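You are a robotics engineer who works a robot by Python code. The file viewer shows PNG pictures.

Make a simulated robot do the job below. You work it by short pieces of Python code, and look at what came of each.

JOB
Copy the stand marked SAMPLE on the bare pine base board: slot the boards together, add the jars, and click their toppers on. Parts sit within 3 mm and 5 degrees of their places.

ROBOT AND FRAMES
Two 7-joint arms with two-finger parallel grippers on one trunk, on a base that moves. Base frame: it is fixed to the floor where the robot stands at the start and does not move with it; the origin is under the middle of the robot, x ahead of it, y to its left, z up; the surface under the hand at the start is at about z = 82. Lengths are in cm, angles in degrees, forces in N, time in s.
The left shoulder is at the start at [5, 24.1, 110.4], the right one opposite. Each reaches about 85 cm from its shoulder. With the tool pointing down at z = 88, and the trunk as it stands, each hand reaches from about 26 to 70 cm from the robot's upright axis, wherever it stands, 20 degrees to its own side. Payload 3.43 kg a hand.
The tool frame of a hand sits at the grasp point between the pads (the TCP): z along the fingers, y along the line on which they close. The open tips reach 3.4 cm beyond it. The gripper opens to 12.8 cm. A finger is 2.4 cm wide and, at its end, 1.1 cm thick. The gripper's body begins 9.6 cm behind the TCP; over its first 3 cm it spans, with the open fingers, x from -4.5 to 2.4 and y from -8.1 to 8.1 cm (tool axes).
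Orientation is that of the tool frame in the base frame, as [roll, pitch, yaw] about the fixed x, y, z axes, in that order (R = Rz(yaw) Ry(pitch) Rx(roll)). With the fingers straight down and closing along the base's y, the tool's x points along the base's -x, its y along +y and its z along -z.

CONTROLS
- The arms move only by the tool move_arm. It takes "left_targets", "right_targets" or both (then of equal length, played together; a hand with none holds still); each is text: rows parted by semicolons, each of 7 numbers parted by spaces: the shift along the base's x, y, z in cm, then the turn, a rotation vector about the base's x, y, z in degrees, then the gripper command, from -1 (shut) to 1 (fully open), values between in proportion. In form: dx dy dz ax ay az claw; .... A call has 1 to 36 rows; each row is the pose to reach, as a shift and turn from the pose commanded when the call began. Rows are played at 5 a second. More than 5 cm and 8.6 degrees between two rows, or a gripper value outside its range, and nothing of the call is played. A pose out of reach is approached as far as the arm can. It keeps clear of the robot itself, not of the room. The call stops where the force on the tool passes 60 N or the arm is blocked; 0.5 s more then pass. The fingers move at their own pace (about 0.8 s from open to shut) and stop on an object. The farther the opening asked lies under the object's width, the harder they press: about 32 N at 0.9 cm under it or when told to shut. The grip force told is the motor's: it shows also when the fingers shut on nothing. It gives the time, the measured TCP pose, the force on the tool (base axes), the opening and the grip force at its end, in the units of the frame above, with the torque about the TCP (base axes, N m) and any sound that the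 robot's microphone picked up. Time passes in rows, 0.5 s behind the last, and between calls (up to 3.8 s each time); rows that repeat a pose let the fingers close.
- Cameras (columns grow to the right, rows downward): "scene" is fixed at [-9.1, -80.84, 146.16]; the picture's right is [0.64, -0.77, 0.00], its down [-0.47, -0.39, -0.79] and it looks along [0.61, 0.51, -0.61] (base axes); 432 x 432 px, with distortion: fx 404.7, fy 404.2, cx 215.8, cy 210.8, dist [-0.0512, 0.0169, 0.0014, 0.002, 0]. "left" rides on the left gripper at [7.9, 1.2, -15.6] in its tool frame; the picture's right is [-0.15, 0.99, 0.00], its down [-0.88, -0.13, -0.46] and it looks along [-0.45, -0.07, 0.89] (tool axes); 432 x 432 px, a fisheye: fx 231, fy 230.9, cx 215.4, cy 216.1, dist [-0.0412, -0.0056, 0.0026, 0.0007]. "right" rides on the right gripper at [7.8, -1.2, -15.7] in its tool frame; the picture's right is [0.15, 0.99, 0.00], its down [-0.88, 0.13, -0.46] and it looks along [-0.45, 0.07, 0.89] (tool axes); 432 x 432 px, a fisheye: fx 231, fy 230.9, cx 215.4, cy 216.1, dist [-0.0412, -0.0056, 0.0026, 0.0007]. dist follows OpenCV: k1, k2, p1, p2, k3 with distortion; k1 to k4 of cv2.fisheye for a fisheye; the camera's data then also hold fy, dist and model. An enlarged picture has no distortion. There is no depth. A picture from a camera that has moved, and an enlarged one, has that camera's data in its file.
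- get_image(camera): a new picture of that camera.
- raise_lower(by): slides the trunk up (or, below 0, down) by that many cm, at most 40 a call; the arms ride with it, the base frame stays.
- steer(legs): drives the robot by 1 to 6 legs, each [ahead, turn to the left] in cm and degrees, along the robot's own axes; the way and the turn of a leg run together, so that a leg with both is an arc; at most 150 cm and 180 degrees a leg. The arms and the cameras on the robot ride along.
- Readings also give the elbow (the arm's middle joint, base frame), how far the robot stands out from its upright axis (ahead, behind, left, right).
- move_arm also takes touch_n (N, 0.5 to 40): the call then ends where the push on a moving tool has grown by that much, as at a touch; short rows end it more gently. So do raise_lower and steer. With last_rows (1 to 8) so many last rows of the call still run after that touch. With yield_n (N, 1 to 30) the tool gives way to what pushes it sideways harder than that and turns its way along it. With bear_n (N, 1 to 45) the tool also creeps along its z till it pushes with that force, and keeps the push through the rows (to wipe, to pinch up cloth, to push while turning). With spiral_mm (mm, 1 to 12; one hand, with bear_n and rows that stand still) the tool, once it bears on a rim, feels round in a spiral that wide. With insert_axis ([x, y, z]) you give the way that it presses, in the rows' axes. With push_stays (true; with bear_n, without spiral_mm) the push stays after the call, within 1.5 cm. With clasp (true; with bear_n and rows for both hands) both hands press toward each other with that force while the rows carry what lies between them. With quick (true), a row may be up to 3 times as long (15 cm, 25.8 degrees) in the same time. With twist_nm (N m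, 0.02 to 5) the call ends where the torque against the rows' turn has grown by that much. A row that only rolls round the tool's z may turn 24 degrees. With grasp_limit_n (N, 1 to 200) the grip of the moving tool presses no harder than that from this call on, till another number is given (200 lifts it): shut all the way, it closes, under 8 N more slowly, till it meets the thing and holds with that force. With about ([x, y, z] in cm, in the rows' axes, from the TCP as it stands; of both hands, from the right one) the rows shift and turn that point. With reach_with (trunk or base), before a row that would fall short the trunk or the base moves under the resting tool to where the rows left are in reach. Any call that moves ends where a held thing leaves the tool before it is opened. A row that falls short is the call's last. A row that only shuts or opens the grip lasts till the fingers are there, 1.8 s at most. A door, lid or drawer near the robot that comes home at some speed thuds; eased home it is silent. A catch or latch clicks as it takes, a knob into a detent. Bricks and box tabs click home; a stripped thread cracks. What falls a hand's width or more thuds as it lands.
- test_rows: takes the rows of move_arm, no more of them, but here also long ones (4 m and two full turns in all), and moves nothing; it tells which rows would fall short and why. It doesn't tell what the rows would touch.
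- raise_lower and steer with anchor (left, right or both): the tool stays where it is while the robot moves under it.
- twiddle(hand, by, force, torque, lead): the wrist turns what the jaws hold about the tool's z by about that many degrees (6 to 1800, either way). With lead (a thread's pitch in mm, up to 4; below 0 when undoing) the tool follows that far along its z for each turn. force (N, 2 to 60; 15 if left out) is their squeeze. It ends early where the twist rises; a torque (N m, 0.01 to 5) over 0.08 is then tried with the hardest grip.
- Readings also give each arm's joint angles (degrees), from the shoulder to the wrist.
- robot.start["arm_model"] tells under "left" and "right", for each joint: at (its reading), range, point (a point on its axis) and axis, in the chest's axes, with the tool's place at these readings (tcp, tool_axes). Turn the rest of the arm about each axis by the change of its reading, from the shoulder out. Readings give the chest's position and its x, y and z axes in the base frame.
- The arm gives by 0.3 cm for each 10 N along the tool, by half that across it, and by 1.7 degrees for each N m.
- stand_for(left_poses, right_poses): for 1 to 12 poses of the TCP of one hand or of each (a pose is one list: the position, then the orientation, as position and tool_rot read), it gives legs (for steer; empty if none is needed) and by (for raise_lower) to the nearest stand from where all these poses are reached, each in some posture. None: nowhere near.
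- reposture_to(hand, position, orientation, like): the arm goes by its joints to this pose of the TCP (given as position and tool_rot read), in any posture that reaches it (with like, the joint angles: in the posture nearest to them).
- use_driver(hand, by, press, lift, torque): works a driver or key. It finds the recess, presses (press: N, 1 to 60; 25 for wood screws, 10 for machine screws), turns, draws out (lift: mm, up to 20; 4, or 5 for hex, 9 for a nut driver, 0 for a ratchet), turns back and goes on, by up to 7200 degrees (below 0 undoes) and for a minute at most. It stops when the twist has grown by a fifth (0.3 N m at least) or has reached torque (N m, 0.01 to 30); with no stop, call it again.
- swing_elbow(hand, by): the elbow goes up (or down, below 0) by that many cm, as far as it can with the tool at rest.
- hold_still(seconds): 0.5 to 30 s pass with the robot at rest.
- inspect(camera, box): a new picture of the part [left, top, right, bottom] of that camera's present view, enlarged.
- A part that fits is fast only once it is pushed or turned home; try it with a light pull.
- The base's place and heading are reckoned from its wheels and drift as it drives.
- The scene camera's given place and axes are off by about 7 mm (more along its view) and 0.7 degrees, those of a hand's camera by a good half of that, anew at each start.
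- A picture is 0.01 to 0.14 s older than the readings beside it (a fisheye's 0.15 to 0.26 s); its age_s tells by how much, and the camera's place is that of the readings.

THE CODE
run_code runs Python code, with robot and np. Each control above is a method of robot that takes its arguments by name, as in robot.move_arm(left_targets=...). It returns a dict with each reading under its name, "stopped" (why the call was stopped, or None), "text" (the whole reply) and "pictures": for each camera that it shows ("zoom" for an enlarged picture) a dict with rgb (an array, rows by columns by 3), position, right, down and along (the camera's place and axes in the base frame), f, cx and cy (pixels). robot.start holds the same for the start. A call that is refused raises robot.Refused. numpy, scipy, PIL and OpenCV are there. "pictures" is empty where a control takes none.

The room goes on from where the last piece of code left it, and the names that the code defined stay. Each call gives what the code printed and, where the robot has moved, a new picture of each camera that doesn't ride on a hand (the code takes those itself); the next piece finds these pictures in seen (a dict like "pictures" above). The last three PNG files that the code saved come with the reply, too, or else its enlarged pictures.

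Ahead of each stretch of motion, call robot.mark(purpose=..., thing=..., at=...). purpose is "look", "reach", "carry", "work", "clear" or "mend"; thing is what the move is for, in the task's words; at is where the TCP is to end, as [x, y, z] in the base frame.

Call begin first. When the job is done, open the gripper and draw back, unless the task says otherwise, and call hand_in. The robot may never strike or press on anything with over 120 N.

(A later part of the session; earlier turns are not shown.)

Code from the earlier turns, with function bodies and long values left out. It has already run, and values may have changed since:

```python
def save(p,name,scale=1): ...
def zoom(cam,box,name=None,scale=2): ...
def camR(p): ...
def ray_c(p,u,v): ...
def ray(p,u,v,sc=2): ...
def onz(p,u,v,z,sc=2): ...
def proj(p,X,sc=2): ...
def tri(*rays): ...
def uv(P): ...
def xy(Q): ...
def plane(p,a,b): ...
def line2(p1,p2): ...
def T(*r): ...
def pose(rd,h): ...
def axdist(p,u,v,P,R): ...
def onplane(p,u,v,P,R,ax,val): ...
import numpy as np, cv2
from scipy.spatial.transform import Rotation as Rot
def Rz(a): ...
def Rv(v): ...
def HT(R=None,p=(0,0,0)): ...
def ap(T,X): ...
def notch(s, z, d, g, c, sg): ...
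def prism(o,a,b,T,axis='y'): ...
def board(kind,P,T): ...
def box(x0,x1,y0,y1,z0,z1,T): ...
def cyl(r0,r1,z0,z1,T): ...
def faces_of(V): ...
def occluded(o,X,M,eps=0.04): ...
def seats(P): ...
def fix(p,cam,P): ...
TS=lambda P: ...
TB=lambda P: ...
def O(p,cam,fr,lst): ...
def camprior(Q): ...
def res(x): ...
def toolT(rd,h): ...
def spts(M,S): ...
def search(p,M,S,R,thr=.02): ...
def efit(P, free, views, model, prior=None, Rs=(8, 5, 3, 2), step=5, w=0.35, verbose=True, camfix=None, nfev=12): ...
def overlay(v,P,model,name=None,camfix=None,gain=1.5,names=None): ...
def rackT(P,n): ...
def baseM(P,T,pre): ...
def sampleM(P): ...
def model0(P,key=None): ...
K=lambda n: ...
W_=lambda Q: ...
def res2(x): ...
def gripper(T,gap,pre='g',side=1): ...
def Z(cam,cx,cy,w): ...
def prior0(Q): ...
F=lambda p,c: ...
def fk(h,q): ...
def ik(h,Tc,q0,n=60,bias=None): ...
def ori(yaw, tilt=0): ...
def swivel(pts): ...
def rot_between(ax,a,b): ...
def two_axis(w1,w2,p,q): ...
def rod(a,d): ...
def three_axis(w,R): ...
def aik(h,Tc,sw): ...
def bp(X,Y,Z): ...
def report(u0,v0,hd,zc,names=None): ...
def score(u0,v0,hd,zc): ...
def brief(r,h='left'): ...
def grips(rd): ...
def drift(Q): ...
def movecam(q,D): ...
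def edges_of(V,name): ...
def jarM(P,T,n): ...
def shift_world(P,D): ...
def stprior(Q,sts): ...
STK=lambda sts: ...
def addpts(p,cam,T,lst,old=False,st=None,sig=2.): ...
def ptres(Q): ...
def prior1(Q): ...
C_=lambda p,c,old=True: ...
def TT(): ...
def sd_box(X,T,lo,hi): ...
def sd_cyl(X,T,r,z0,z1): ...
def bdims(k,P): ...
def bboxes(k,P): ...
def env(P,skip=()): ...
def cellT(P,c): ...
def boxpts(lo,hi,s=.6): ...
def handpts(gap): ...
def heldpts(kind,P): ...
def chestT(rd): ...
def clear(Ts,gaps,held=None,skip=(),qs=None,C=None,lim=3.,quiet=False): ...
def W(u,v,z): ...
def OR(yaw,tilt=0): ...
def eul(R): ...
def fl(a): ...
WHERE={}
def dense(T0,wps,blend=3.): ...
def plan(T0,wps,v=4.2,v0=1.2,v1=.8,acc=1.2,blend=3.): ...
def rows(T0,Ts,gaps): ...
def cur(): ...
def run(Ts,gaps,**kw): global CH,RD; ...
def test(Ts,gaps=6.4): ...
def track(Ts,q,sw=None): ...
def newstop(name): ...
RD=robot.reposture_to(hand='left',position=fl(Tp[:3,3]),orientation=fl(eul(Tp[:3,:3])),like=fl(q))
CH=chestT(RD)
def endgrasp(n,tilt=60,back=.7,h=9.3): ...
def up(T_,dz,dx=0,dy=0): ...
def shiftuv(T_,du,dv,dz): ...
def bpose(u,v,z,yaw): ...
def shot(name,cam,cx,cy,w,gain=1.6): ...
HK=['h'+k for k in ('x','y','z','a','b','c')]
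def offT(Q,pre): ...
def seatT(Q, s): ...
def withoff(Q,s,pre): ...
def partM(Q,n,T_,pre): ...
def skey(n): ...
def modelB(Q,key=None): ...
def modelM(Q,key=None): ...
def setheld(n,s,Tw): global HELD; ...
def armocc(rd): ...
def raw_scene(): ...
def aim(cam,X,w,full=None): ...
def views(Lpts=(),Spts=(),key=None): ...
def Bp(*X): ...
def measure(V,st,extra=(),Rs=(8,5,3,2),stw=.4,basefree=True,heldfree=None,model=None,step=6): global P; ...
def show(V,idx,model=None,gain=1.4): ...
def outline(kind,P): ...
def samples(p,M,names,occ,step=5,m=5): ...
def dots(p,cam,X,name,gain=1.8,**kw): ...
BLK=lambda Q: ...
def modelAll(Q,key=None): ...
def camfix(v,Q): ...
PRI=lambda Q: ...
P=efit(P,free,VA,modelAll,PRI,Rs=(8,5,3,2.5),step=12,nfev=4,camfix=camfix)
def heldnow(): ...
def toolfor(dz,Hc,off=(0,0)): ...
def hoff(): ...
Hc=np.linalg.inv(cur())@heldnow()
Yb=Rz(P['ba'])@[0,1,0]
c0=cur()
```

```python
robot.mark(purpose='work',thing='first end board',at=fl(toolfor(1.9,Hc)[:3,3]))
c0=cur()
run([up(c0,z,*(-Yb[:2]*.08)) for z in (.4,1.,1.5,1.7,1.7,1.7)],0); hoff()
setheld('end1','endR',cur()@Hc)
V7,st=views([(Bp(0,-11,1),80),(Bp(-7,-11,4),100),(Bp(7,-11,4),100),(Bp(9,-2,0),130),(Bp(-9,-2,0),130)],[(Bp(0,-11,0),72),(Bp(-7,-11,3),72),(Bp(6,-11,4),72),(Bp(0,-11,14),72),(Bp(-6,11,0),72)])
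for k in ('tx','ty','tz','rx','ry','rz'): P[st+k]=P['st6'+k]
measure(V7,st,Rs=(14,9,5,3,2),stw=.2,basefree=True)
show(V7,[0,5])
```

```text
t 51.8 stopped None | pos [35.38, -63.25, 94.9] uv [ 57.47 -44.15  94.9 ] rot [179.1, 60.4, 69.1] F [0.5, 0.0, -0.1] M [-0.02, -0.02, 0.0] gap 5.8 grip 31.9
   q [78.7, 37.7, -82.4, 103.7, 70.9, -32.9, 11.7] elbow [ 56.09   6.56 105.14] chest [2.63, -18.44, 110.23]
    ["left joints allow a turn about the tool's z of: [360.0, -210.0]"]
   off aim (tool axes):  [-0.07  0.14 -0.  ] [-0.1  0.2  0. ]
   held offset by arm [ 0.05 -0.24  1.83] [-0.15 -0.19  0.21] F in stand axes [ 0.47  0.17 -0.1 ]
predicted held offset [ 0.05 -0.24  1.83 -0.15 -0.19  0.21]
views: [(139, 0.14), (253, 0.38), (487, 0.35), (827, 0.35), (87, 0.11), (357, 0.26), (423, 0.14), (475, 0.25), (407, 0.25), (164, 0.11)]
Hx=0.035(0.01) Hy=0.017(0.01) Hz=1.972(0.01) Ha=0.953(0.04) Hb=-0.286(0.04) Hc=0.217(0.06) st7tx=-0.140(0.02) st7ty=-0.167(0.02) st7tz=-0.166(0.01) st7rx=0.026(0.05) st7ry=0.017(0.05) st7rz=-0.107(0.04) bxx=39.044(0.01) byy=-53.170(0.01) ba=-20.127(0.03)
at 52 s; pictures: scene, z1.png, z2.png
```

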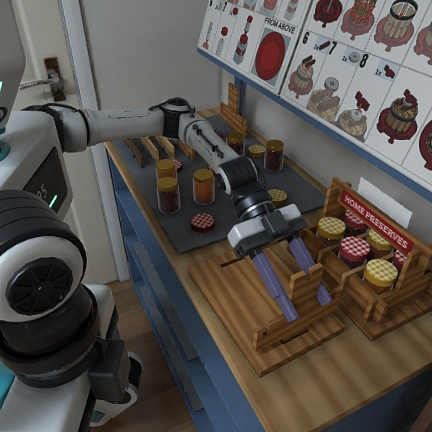

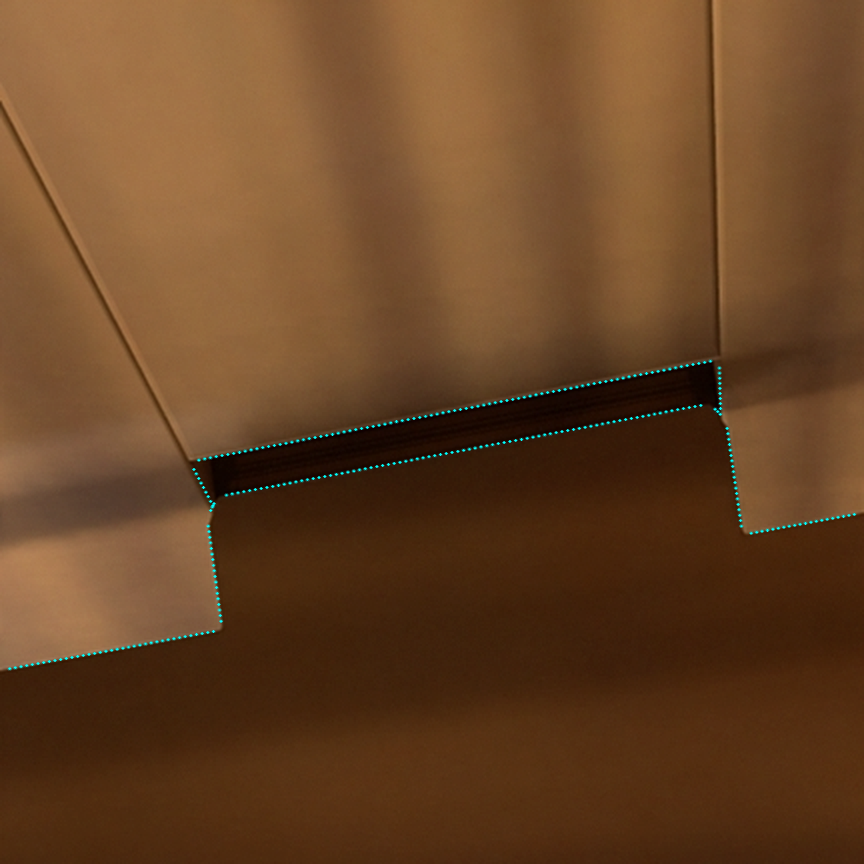

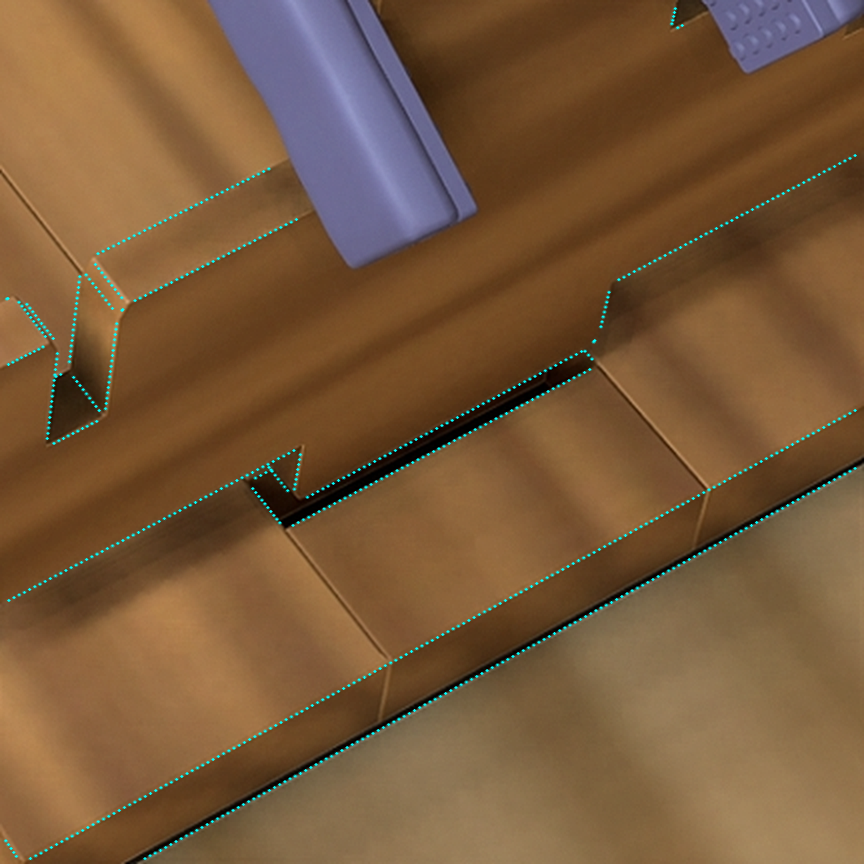

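```python
Hc=np.linalg.inv(cur())@heldnow()
zs=[1.85,1.72,1.6,1.48,1.33,1.1,.8,.5,.25,.05,-.15,-.35]
run([toolfor(z,Hc,(0,-.01)) for z in zs],0,touch_n=7); hoff()
```

```text
t 54.5 stopped None | pos [35.46, -62.96, 93.05] uv [ 57.43 -43.85  93.05] rot [179.7, 61.4, 69.5] F [0.5, 1.2, 4.6] M [0.09, -0.05, -0.1] gap 5.8 grip 31.2
   q [75.7, 38.0, -82.8, 103.3, 68.7, -30.0, 11.2] elbow [ 55.43   6.82 104.12] chest [2.61, -18.4, 110.24]
    ["left joints allow a turn about the tool's z of: [360.0, -210.0]"]
   off aim (tool axes):  [-0.34 -0.04 -0.38] [-0.07 -0.04 -0.06]
   held offset by arm [-0.04  0.16  0.13] [-0.04  0.02  0.09] F in stand axes [0.06 1.3  4.6 ]
at 55 s; pictures: scene
```

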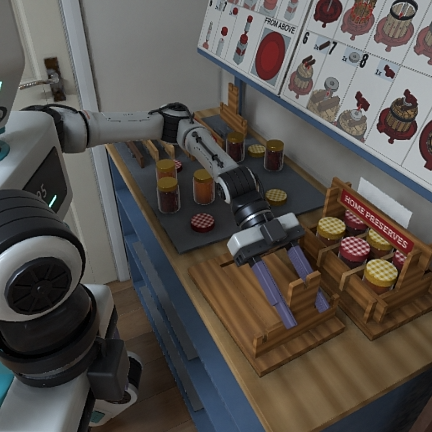

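```python
c0=cur()
run([up(c0,z) for z in (-.6,-1.2,-1.7,-1.9,-1.9)],0); hoff()
c0=cur()
run([up(c0,z) for z in (.9,1.7,2.2,2.45,2.6,2.6)],0); hoff()
shot('z2.png','scene',295,325,80);
```

```text
t 55.6 stopped None | pos [35.46, -63.17, 92.72] uv [ 57.51 -44.04  92.72] rot [179.1, 63.3, 69.0] F [1.8, 0.7, 23.9] M [-0.04, 0.22, 0.05] gap 5.82 grip 32.1
   q [74.0, 38.2, -82.5, 102.9, 67.3, -27.5, 10.8] elbow [ 55.3    6.9  103.21] chest [2.5, -18.29, 110.2]
    ["left joints allow a turn about the tool's z of: [350.0, -210.0]"]
   off aim (tool axes):  [-1.47  0.08 -0.58] [-0.16 -1.9   0.21]
   held offset by arm [ 0.07 -0.35 -0.18] [-1.95 -0.24  0.12] F in stand axes [ 1.45  1.28 23.9 ]
t 57.1 stopped None | pos [35.44, -63.12, 93.37] uv [ 57.48 -44.01  93.37] rot [179.8, 61.5, 69.4] F [-0.1, -0.5, -0.5] M [-0.01, 0.02, 0.01] gap 5.78 grip 32.3
   q [77.0, 38.2, -83.6, 103.4, 69.5, -29.7, 11.4] elbow [ 56.     6.88 104.76] chest [2.61, -18.27, 110.2]
    ["left joints allow a turn about the tool's z of: [360.0, -210.0]"]
   off aim (tool axes):  [ 1.76 -0.05  0.84] [ 0.35  1.8  -0.17]
   held offset by arm [-0.01 -0.02  0.45] [-0.14  0.07 -0.1 ] F in stand axes [ 0.08 -0.5  -0.5 ]
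at 57 s; pictures: scene, z2.png
```

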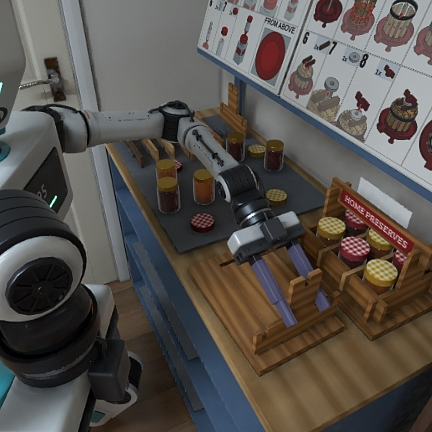

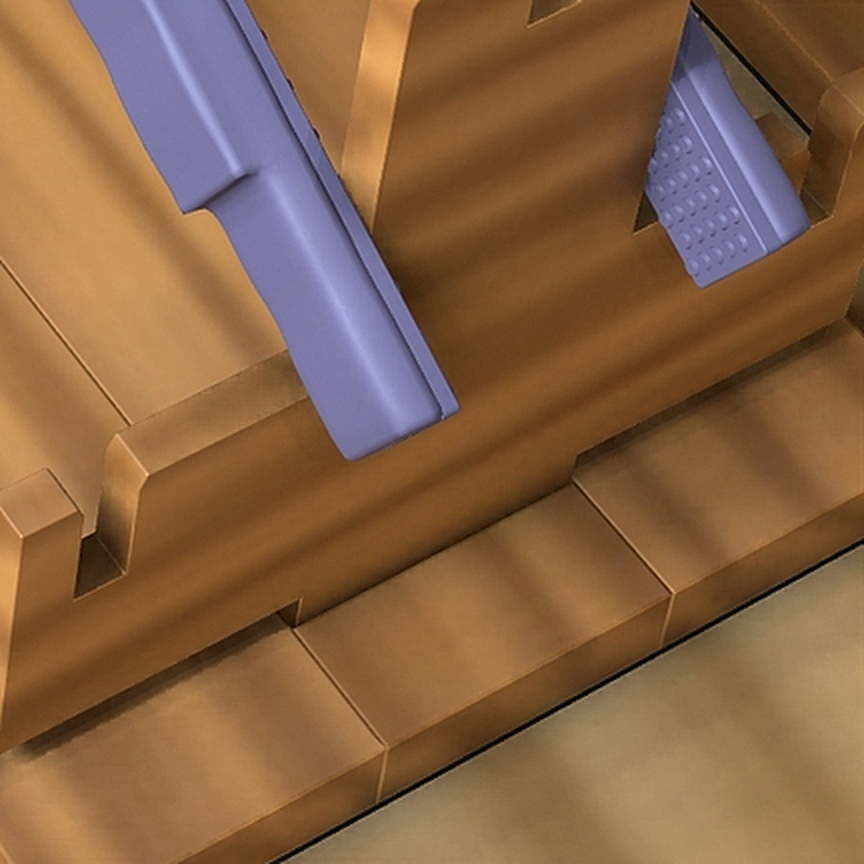

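```python
c0=cur()
robot.mark(purpose='carry',thing='first end board',at=fl(up(c0,-.65)[:3,3]))
run([up(c0,z) for z in (-.35,-.6,-.72)]+[up(c0,-.72)],[0,0,0,7.8]); hoff()
WHERE['end1']='endR'; HELD=None
OK=lambda n:['o_'+n+k for k in 'xyzabc']
V8,st=views([(Bp(0,-11,2),100),(Bp(-7,-11,4),100),(Bp(7,-11,4),100),(Bp(9,-2,0),130),(Bp(-9,-2,0),130)],[(Bp(0,-11,0),72),(Bp(-7,-11,3),72),(Bp(6,-11,4),72),(Bp(0,-11,14),72),(Bp(-6,11,0),72)])
for k in ('tx','ty','tz','rx','ry','rz'): P[st+k]=P['st7'+k]
def measure(V,st,extra=(),Rs=(8,5,3,2),stw=.2,basefree=True,heldfree=None,model=None,step=6):
    global P
    P0=dict(P); hk=(HK if heldfree is None else heldfree) if HELD else []
    fr=hk+(STK([st]) if any(v.get('st') for v in V) else [])+(['bxx','byy','ba'] if basefree else [])+list(extra)
    for k in fr: P.setdefault(k,0.); P0.setdefault(k,0.)
    pri=lambda Q:[a*stw for a in stprior(Q,[st])]+[(Q[k]-P0[k])/(.3 if k[-1] in 'xyz' else 1.5) for k in hk+list(extra)]+[(Q[k]-P0[k])/.4 for k in ('bxx','byy','ba')]
    P=efit(P,fr,V,model or modelB,pri,Rs=Rs,step=step,nfev=4,camfix=camfix)
P['byy']+=.1
measure(V8,st,extra=OK('end1'),Rs=(14,9,5,3,2))
show(V8,[5,8])
```

```text
t 58.2 stopped None | pos [35.47, -63.17, 92.52] uv [ 57.52 -44.04  92.52] rot [179.7, 61.5, 69.5] F [-0.7, -0.2, -0.7] M [0.01, 0.03, -0.01] gap 7.8 grip 0.0
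   q [76.2, 38.0, -83.8, 103.1, 68.7, -29.2, 11.4] elbow [ 55.56   6.67 104.22] chest [2.61, -18.27, 110.2]
    ["left joints allow a turn about the tool's z of: [360.0, -210.0]"]
   off aim (tool axes):  [0.1  0.05 0.09] [-0.19  0.   -0.05]
   held offset by arm [ 0.04 -0.05 -0.4 ] [-0.14  0.02  0.09] F in stand axes [-0.59 -0.43 -0.7 ]
views: [(90, 0.3), (248, 0.32), (480, 0.32), (757, 0.4), (84, 0.27), (328, 0.38), (384, 0.2), (534, 0.24), (434, 0.26), (149, 0.1)]
st8tx=-0.055(0.02) st8ty=-0.152(0.02) st8tz=-0.192(0.01) st8rx=-0.004(0.05) st8ry=-0.016(0.05) st8rz=0.083(0.04) bxx=39.104(0.01) byy=-52.999(0.01) ba=-20.148(0.03) o_end1x=0.057(0.01) o_end1y=0.008(0.01) o_end1z=0.032(0.01) o_end1a=1.556(0.05) o_end1b=-0.065(0.04) o_end1c=0.099(0.06)
at 58 s; pictures: scene, z1.png, z2.png
```

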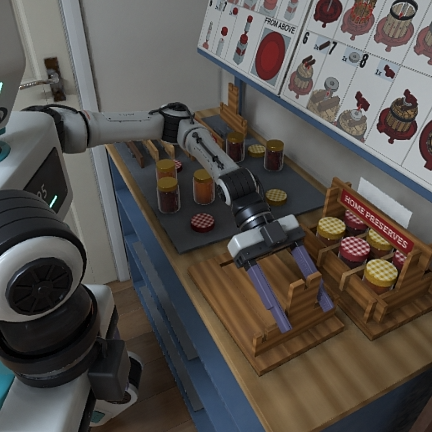

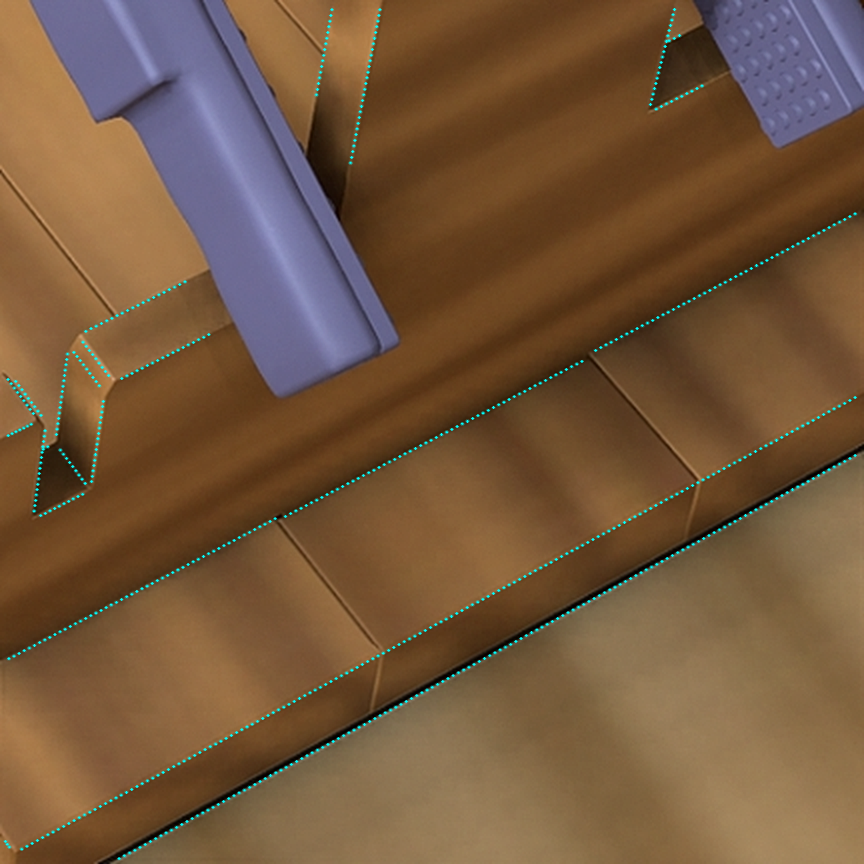

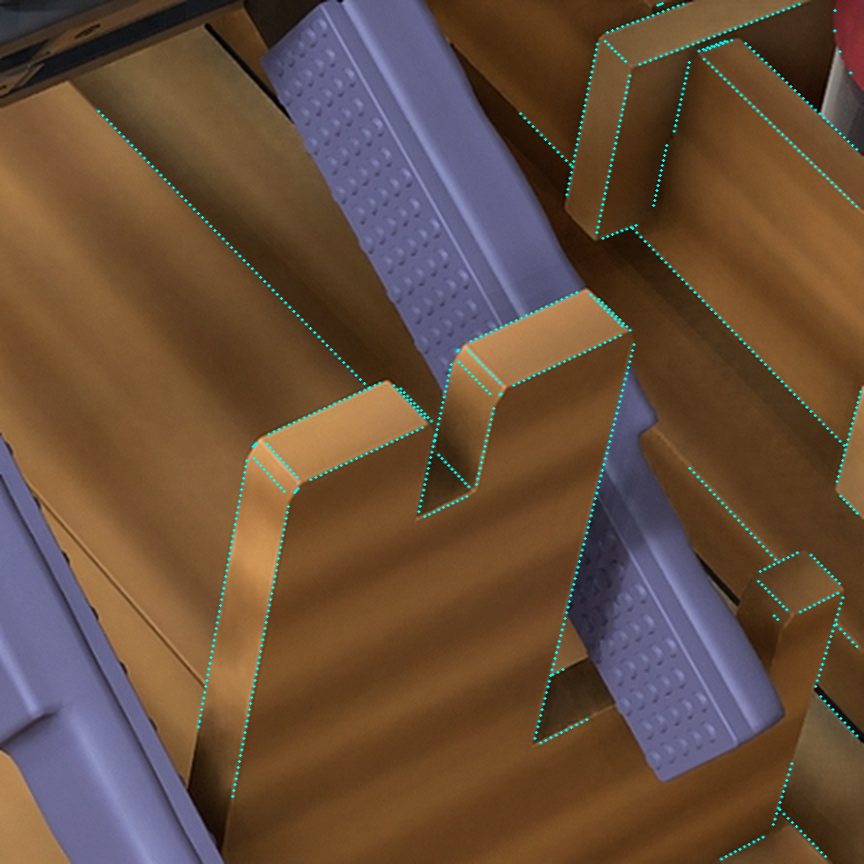

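```python
c0=cur(); Tg,Tb=endgrasp('end2')
def back(T_,d,dz=0): return up(T_@HT(None,(0,0,-d)),dz)
way=[back(c0,6,.5),HT(OR(-68,60),W(61,-14,104)),HT(OR(-14,60),W(67,27,101)),shiftuv(Tg,-9,0,1.6),Tg]
A,ph=plan(c0,way,blend=[3,12,8,4],v0=1.,v1=.5,acc=1.)
gaps=np.interp(ph,[0,1,2,4,5],[7.8,7.8,8.4,8.4,7.4])
WHERE['end1']='endR'
print(len(A)); cl=clear(A,gaps,lim=3.5); r_=test(A)
assert 'every row' in r_['text'] and cl[0][0]>.3
robot.mark(purpose='reach',thing='second end board',at=fl(Tg[:3,3]))
run(A,gaps)
shot('z1.png','left',215,170,220,2); shot('z2.png','scene',222,115,80);
```

```text
27
clearance: [(0.76, 'fingers', 'end2', 25), (0.88, 'fingers', 'end1', 1), (1.77, 'fingers', 'post', 25)]
every row is in reach
t 64.2 stopped None | pos [92.98, -1.43, 93.78] uv [86.   35.39 93.78] rot [179.7, 59.8, 156.2] F [-0.2, -0.1, -0.4] M [0.01, 0.03, -0.01] gap 7.41 grip 0.1
   q [84.6, 101.5, -95.5, 71.4, 101.4, -20.5, -8.0] elbow [ 35.95  32.27 110.7 ] chest [2.82, -18.48, 110.51]
    ["left joints allow a turn about the tool's z of: [160.0, -220.0]"]
   off aim (tool axes):  [ 0.03  0.01 -0.1 ] [0.18 0.2  0.28]
at 64 s; pictures: scene, z1.png, z2.png
```

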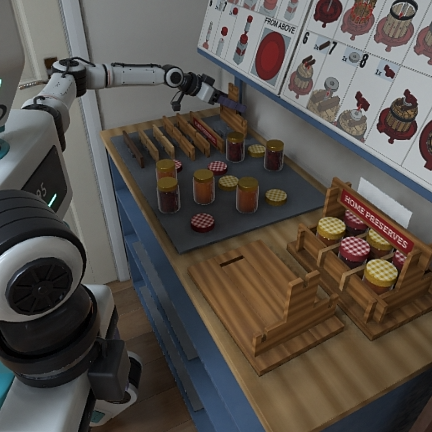

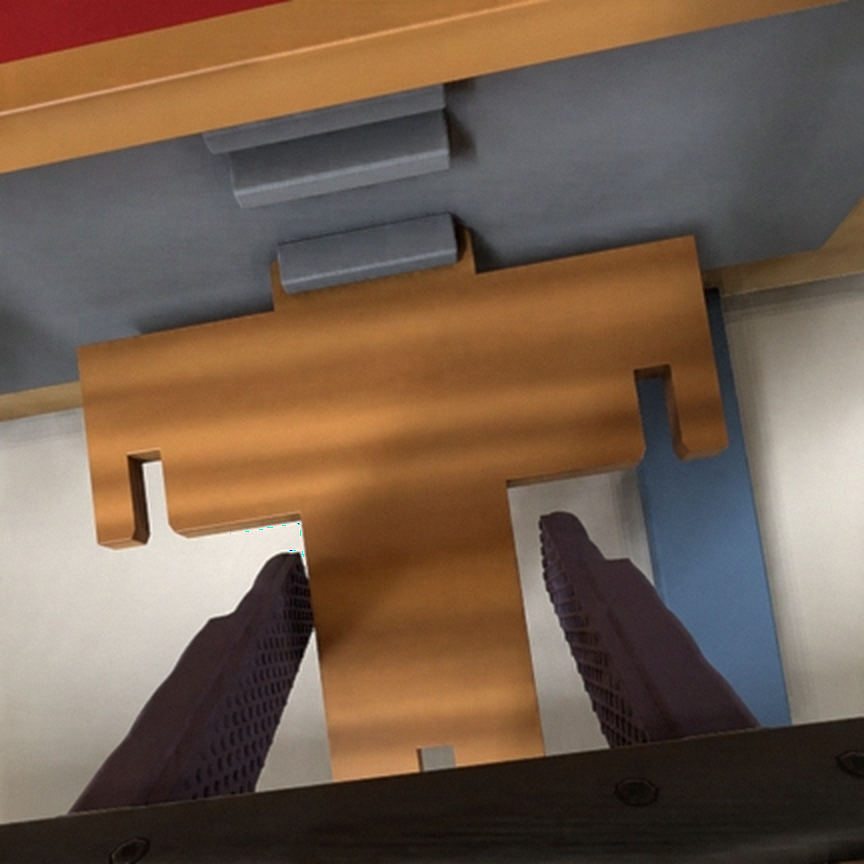

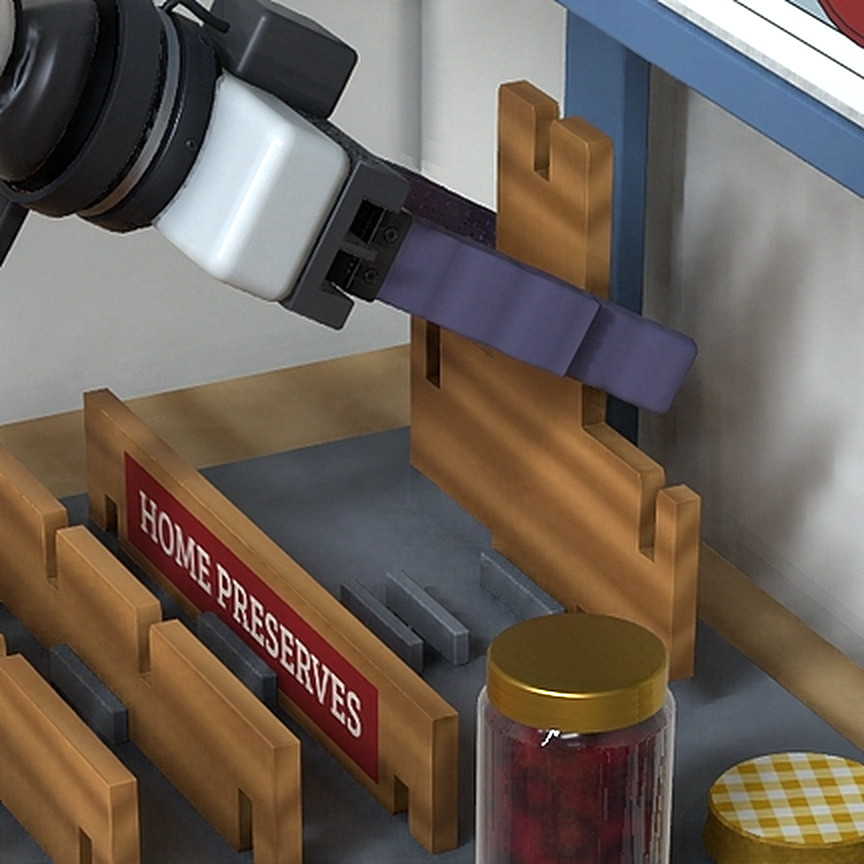

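```python
V9,st=views([],[(Bp(0,-11,0),72),(Bp(-7,-11,3),72),(Bp(6,-11,4),72),(Bp(0,-11,14),72),(Bp(-6,11,0),72),(Bp(6,11,0),72)])
measure(V9,st,extra=['o_end1a','o_end1c','o_end1x','o_end1y'],Rs=(16,10,5,3,2))
c0=cur(); H=np.linalg.inv(c0)@Tb; Hi=np.linalg.inv(H); Tseat=TB(P)@seats(P)['endL'][1]; zb0=P['zm']+P['hT']
way=[up(Tb,2.2),bpose(82.5,35.4,zb0+4.4,0),bpose(79,35.4,zb0+5.8,0),bpose(75,35,zb0+8.3,0),bpose(68,29,zb0+11,-12),bpose(64,4,zb0+11.5,-52),up(Tseat,12,*(Rz(P['ba'])@[1,4,0])[:2]),up(Tseat,P['hT']+3.0),up(Tseat,P['hT']+.6)]
B,ph=plan(c0,[w@Hi for w in way],blend=[1,2,2,3,6,10,4,1],v0=.7,v1=.35,acc=.9)
print(len(B)); cl=clear(B[1:],5.8,held=('end',H),skip=['end2'],lim=4); clear([Tseat@Hi],5.8,skip=['end2'],lim=4); r_=test(B+[Tseat@Hi])
assert 'every row' in r_['text'] and cl[0][0]>.5
run([c0],0)
assert 5.5<RD['left_finger_gap']<6
robot.mark(purpose='carry',thing='second end board',at=fl((Tseat@Hi)[:3,3]))
H=np.linalg.inv(c0)@Tb
run(B+[B[-1]],0)
setheld('end2','endL',cur()@H)
V10,st=views([(Bp(0,11,1),80),(Bp(-7,11,4),100),(Bp(7,11,4),100),(Bp(0,11,8),130),(Bp(9,14,0),110),(Bp(-9,14,0),110),(Bp(17,5,5),110)],[(Bp(0,11,0),72),(Bp(-7,11,3),72),(Bp(6,11,4),72),(Bp(0,11,14),72),(Bp(-6,-11,0),72)])
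for k in ('tx','ty','tz'): P[st+k]=P['st8'+k]
measure(V10,st,Rs=(16,10,5,3,2))
show(V10,[0,7,8])
```

```text
views: [(392, 0.27), (417, 0.22), (619, 0.25), (652, 0.25), (201, 0.28), (160, 0.49)]
bxx=39.099(0.01) byy=-52.994(0.01) ba=-20.137(0.03) o_end1a=0.137(0.05) o_end1c=0.088(0.06) o_end1x=0.052(0.01) o_end1y=0.002(0.01)
24
clearance: [(0.6, 'held', 'base', 22), (1.42, 'held', 'h_end2', 0), (1.57, 'held', 'post', 0), (1.8, 'body', 'ledge', 0), (1.93, 'held', 'ledge', 2), (2.35, 'held', 'table', 22), (2.61, 'held', 'mat', 0), (2.62, 'fingers', 'post', 0), (2.71, 'held', 'h_end1', 1), (2.74, 'held', 'sign', 2)]
clearance: [(2.43, 'camera', 'o2', 0), (3.25, 'camera', 'd1', 0)]
every row is in reach
t 65.6 stopped None | pos [93.12, -1.28, 93.89] uv [86.06 35.58 93.89] rot [179.9, 60.0, 156.4] F [0.0, -0.5, 0.7] M [0.01, 0.04, 0.01] gap 5.78 grip 31.8
   q [84.8, 101.5, -95.6, 71.1, 102.1, -20.5, -8.7] elbow [ 36.56  32.26 110.66] chest [2.81, -18.48, 110.51]
    ["left joints allow a turn about the tool's z of: [160.0, -220.0]"]
   off aim (tool axes):  [-0.13  0.19  0.  ] [ 0.03 -0.2  -0.1 ]
t 70.8 stopped None | pos [43.04, -41.92, 95.01] uv [ 56.09 -21.53  95.01] rot [-179.9, 59.6, 69.9] F [-0.5, 0.3, -0.8] M [-0.03, -0.01, -0.01] gap 5.78 grip 32.2
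   q [78.5, 82.1, -84.9, 128.4, 107.7, -29.1, -26.6] elbow [ 45.06  27.25 109.12] chest [2.63, -18.44, 110.37]
    ["left joints allow a turn about the tool's z of: [140.0, -200.0]"]
   off aim (tool axes):  [ 0.08 -0.12  0.07] [-0.11  0.2  -0.3 ]
predicted held offset [-0.15  0.02  2.    0.2   0.2   0.24]
views: [(294, 0.48), (306, 0.53), (657, 0.43), (139, 0.33), (655, 0.39), (54, 0.7), (1020, 0.46), (238, 0.43), (270, 0.2), (263, 0.61), (238, 0.68), (411, 0.21)]
Hx=-0.164(0.01) Hy=-0.079(0.01) Hz=2.182(0.01) Ha=0.205(0.10) Hb=0.394(0.05) Hc=0.374(0.08) st10tx=-0.255(0.03) st10ty=-0.044(0.03) st10tz=-0.092(0.02) st10rx=-0.140(0.06) st10ry=0.176(0.04) st10rz=0.052(0.04) bxx=39.106(0.01) byy=-52.988(0.01) ba=-20.124(0.03)
at 71 s; pictures: scene, z1.png, z2.png, z3.png
```

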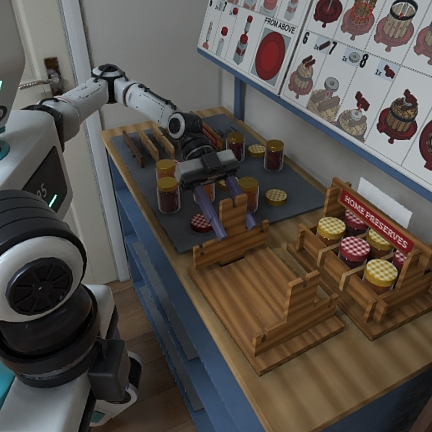

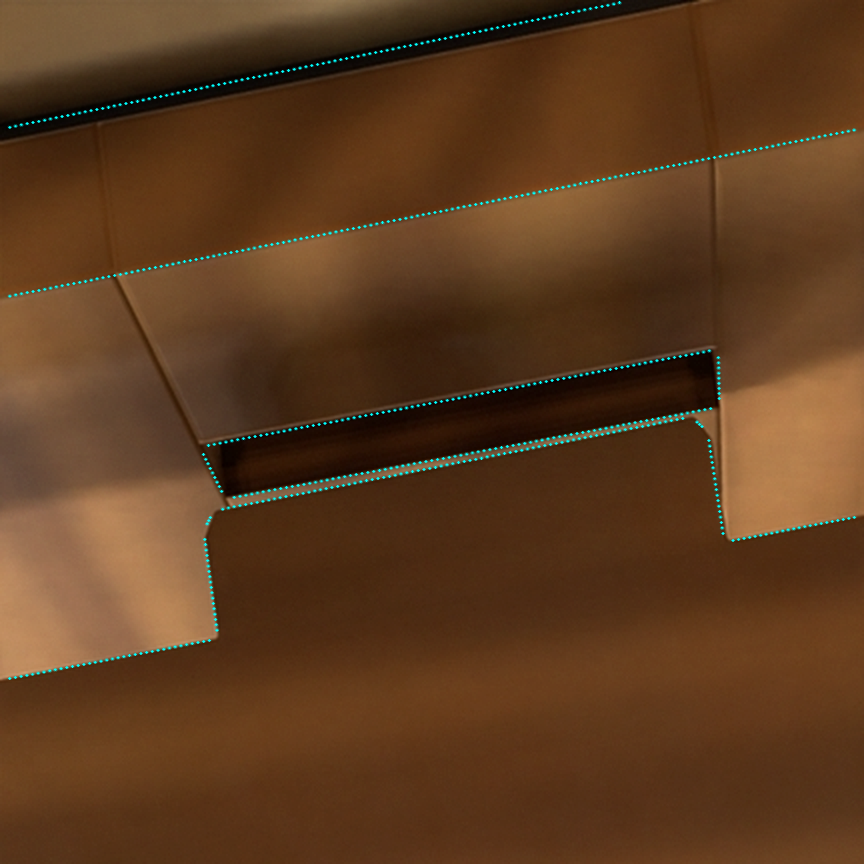

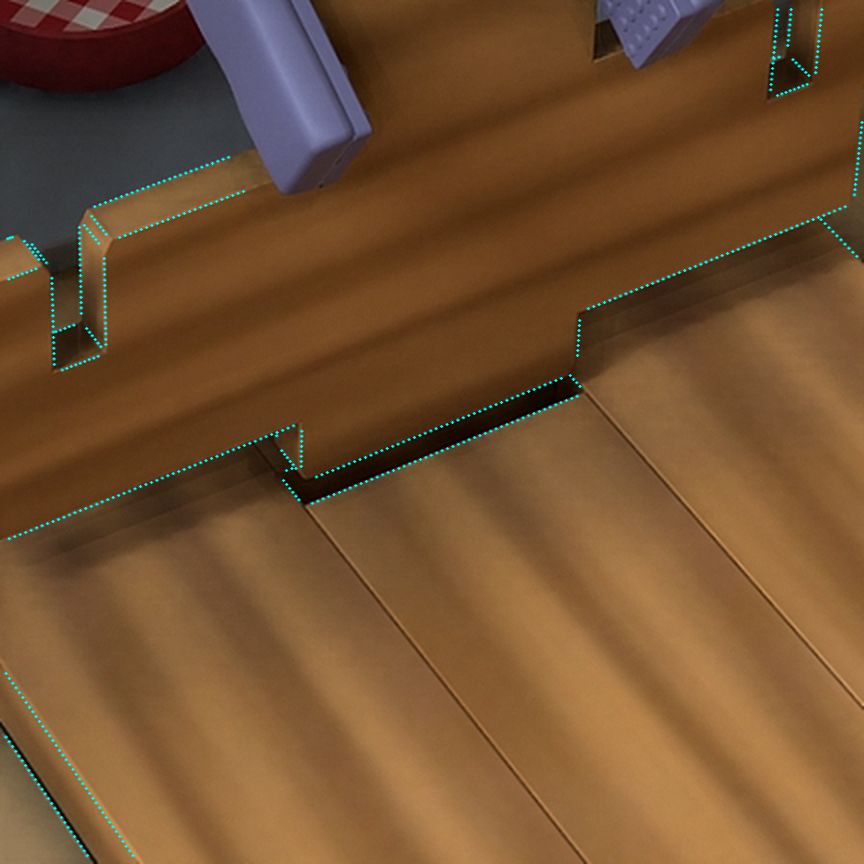

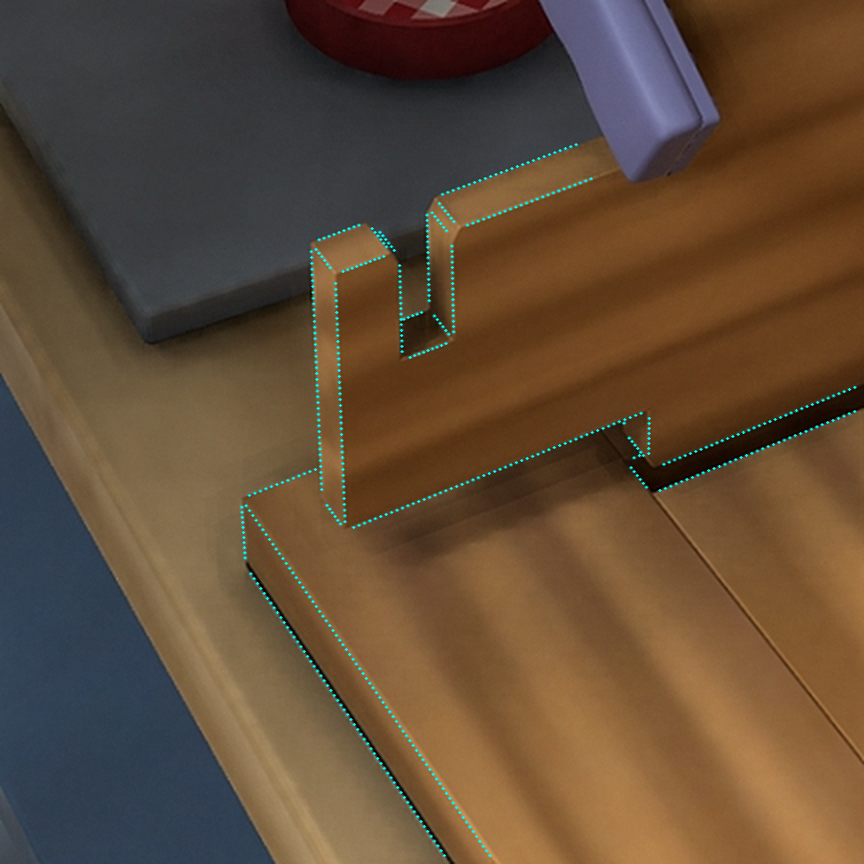

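```python
def settle(s=.5):
    global RD,CH
    a=cur(); RD=robot.hold_still(seconds=s); CH=chestT(RD); E=np.linalg.inv(a)@cur(); print('settled by',(cur()-a)[:3,3],np.degrees(Rot.from_matrix(E[:3,:3]).as_rotvec()),'F',RD['left_ft_force'])
settle()
sp=st
V11,st=views([(Bp(0,11,1),80),(Bp(-7,11,4),100),(Bp(7,11,4),100),(Bp(0,11,8),130),(Bp(9,14,0),110),(Bp(-9,14,0),110),(Bp(17,5,5),110)],[(Bp(0,11,0),72),(Bp(-7,11,3),72),(Bp(6,11,4),72),(Bp(0,11,14),72),(Bp(-6,-11,0),72)])
for k in ('tx','ty','tz','rx','ry','rz'): P[st+k]=P[sp+k]
measure(V11,st,Rs=(10,5,3,2))
```

```text
settled by [0.02 0.01 0.03] [0.09 0.1  0.05] F [-0.1, 0.0, 0.2]
views: [(234, 0.17), (282, 0.45), (636, 0.28), (147, 0.34), (642, 0.35), (51, 0.25), (1015, 0.39), (242, 0.36), (270, 0.17), (265, 0.38), (244, 0.34), (410, 0.21)]
Hx=-0.101(0.01) Hy=0.099(0.01) Hz=2.047(0.01) Ha=0.275(0.08) Hb=0.538(0.04) Hc=0.378(0.07) st11tx=-0.204(0.02) st11ty=-0.180(0.03) st11tz=-0.138(0.01) st11rx=0.084(0.06) st11ry=0.067(0.04) st11rz=-0.156(0.03) bxx=39.107(0.01) byy=-52.987(0.01) ba=-20.119(0.03)
at 71 s; pictures: scene, 232_zoom.png, 233_zoom.png, 234_zoom.png
```

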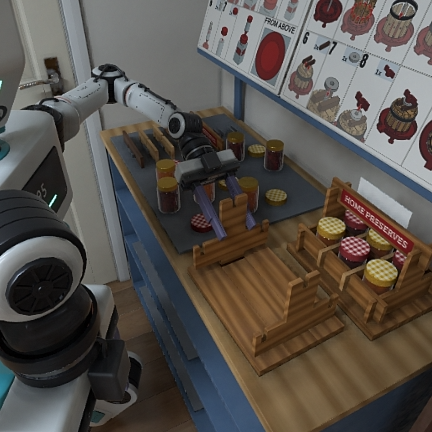

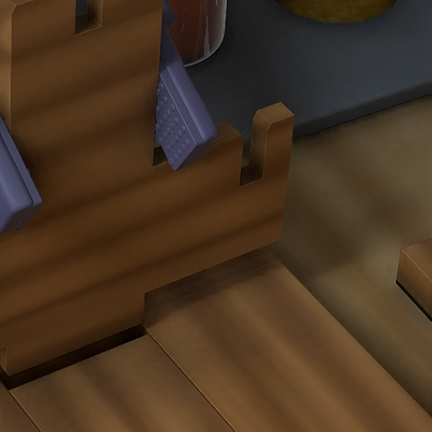

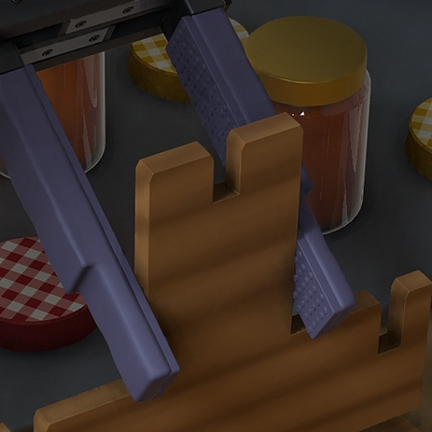

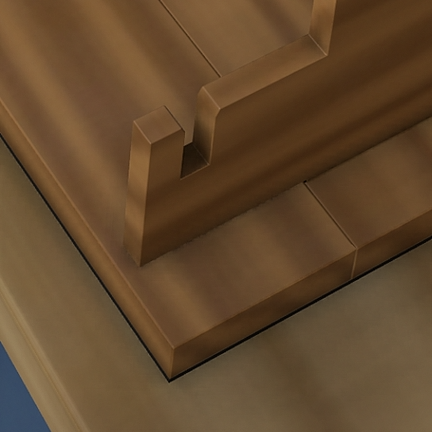

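```python
Hc=np.linalg.inv(cur())@heldnow()
zs=[1.95,1.82,1.7,1.6,1.48,1.33,1.1,.8,.5,.2,-.05,-.3,-.5]
run([toolfor(z,Hc,(0,-.01)) for z in zs],0,touch_n=8); hoff()
shot('z2.png','scene',232,250,90);
```

```text
t 74.5 stopped stopped in row 13 (left hand): the force on the tool changed by as much as was asked; the commanded pose now lies on the row's line, as far along as the tool got | pos [43.01, -42.18, 93.11] uv [ 56.17 -21.78  93.11] rot [179.0, 59.8, 68.4] F [-0.9, -0.3, -0.1] M [-0.02, -0.04, 0.02] gap 5.8 grip 31.6
   q [75.4, 81.5, -85.9, 127.5, 107.5, -26.2, -30.3] elbow [ 45.28  26.94 109.06] chest [2.62, -18.43, 110.36]
    ["left joints allow a turn about the tool's z of: [140.0, -200.0]", "stopped in row 13 (left hand): the force on the tool changed by as much as was asked; the commanded pose now lies on the row's line, as far along as the tool got"]
   off aim (tool axes):  [-0.64  0.03 -0.13] [ 0.06 -0.03  0.05]
   held offset by arm [ 0.03 -0.22  0.12] [-0.03 -0.01 -0.07] F in stand axes [-0.74 -0.59 -0.1 ]
at 75 s; pictures: scene, z2.png
```

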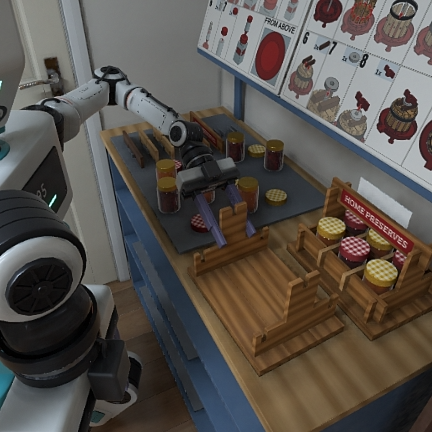

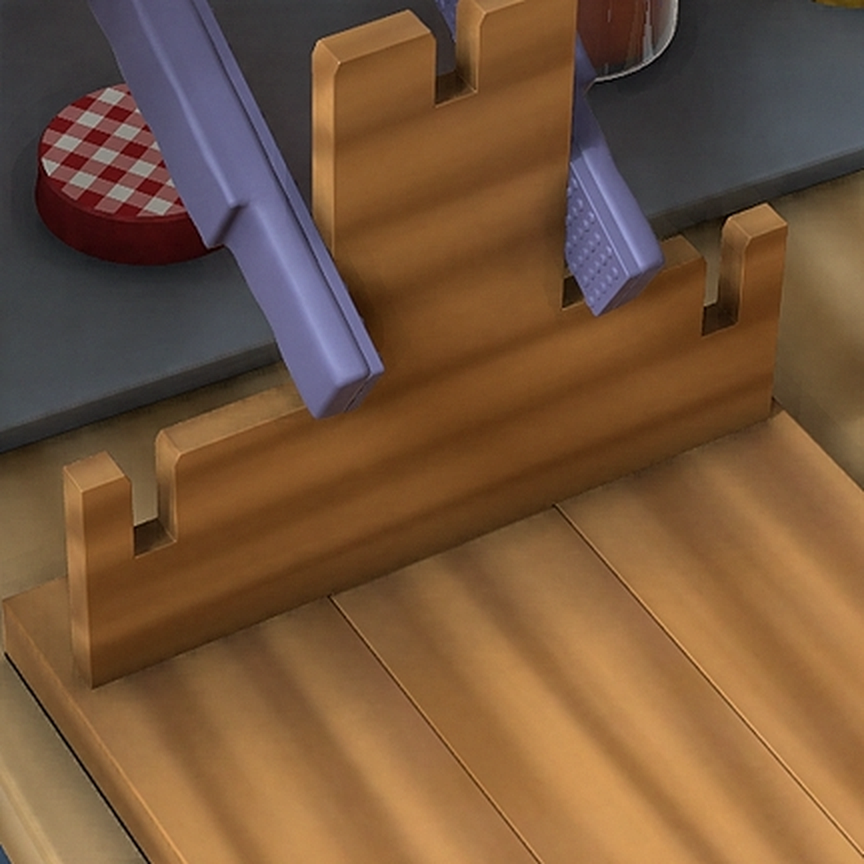

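```python
robot.mark(purpose='clear',thing='second end board',at=fl(back(cur(),5,1)[:3,3]))
c0=cur(); run([c0],7.8)
WHERE['end2']='endL'; HELD=None
def flatgrasp(n,tip=1.6,along=0.,lean=0.):
    Tb=rackT(P,n); return Tb@HT(Rv([-lean,0,0]))@HT(ori(180,0),(along,0,tip+3.4)),Tb
Tg,Tb=flatgrasp('rail2'); print(uv(Tg[:3,3]),eul(Tg[:3,:3]),eul(OR(-90)))
c0=cur()
way=[back(c0,5,1),HT(OR(-88,38),W(60,-3,103)),HT(OR(-90,4),W(69,29,99)),up(Tg,4.5),Tg]
A,ph=plan(c0,way,blend=[2.5,10,5,2],v0=1.,v1=.5,acc=1.)
gaps=np.interp(ph,[0,1,2,3,5],[7.8,7.8,6,3,3])
qq=track(A,RD['left_joint angles']); print(np.array([q if q is not None else np.zeros(7) for q in qq]).round()[::4])
print(len(A)); cl=clear(A,gaps,lim=3.5,qs=qq,C=CH); r_=test(A)
assert 'every row' in r_['text'] and cl[0][0]>.3
robot.mark(purpose='reach',thing='back rail',at=fl(Tg[:3,3]))
run(A,gaps)
shot('z1.png','left',215,170,220,1.6); shot('z2.png','scene',200,130,90);
```

```text
t 75.1 stopped None | pos [43.01, -42.17, 93.11] uv [ 56.16 -21.77  93.11] rot [179.0, 59.8, 68.4] F [-0.3, -0.4, 1.0] M [-0.01, 0.02, -0.02] gap 7.81 grip 0.1
   q [75.4, 81.5, -85.9, 127.6, 107.5, -26.2, -30.2] elbow [ 45.28  26.94 109.06] chest [2.63, -18.44, 110.37]
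    ["left joints allow a turn about the tool's z of: [140.0, -200.0]"]
   off aim (tool axes):  [ 0.   -0.   -0.01] [ 0. -0.  0.]
[[71.49 35.37 87.95]] [180.0, 0.0, 66.73953850198258] [-179.99999999999997, 0.0, 66.75232664354904]
[[  77.   84.  -86.  128.  111.  -28.  -33.]
 [ 133.   97. -118.  122.  120.  -66.  -35.]
 [ 135.   97. -107.  102.  114.  -99.  -47.]
 [ 116.   94.  -89.   80.   96. -112.  -72.]
 [ 123.   89. -109.   55.   83. -101.  -97.]]
20
clearance: [(0.57, 'fingers', 'h_rail2', 19), (0.9, 'fingers', 'end2', 0), (1.05, 'fingers', 'rail2', 17), (1.48, 'fingers', 'h_rail1', 19), (1.48, 'fingers', 'h_sign', 19), (1.58, 'fingers', 'mat', 19), (1.86, 'fingers', 'rail1', 19), (2.0, 'fingers', 'sign', 19), (2.04, 'body', 'ledge', 16), (2.59, 'fingers', 'table', 19)]
every row is in reach
t 79.5 stopped None | pos [79.77, 4.27, 87.93] uv [71.61 35.41 87.93] rot [-179.9, 0.1, 66.7] F [0.9, -1.0, 0.3] M [-0.01, -0.01, 0.01] gap 3.02 grip 0.0
   q [68.7, 89.2, -65.1, 53.3, 87.7, -92.9, -98.1] elbow [ 42.31  29.1  110.11] chest [2.67, -18.44, 110.18]
    ["left joints allow a turn about the tool's z of: [70.0, -270.0]"]
   off aim (tool axes):  [0.04 0.12 0.02] [ 0.1  -0.1   0.04]
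at 79 s; pictures: scene, z1.png, z2.png
```

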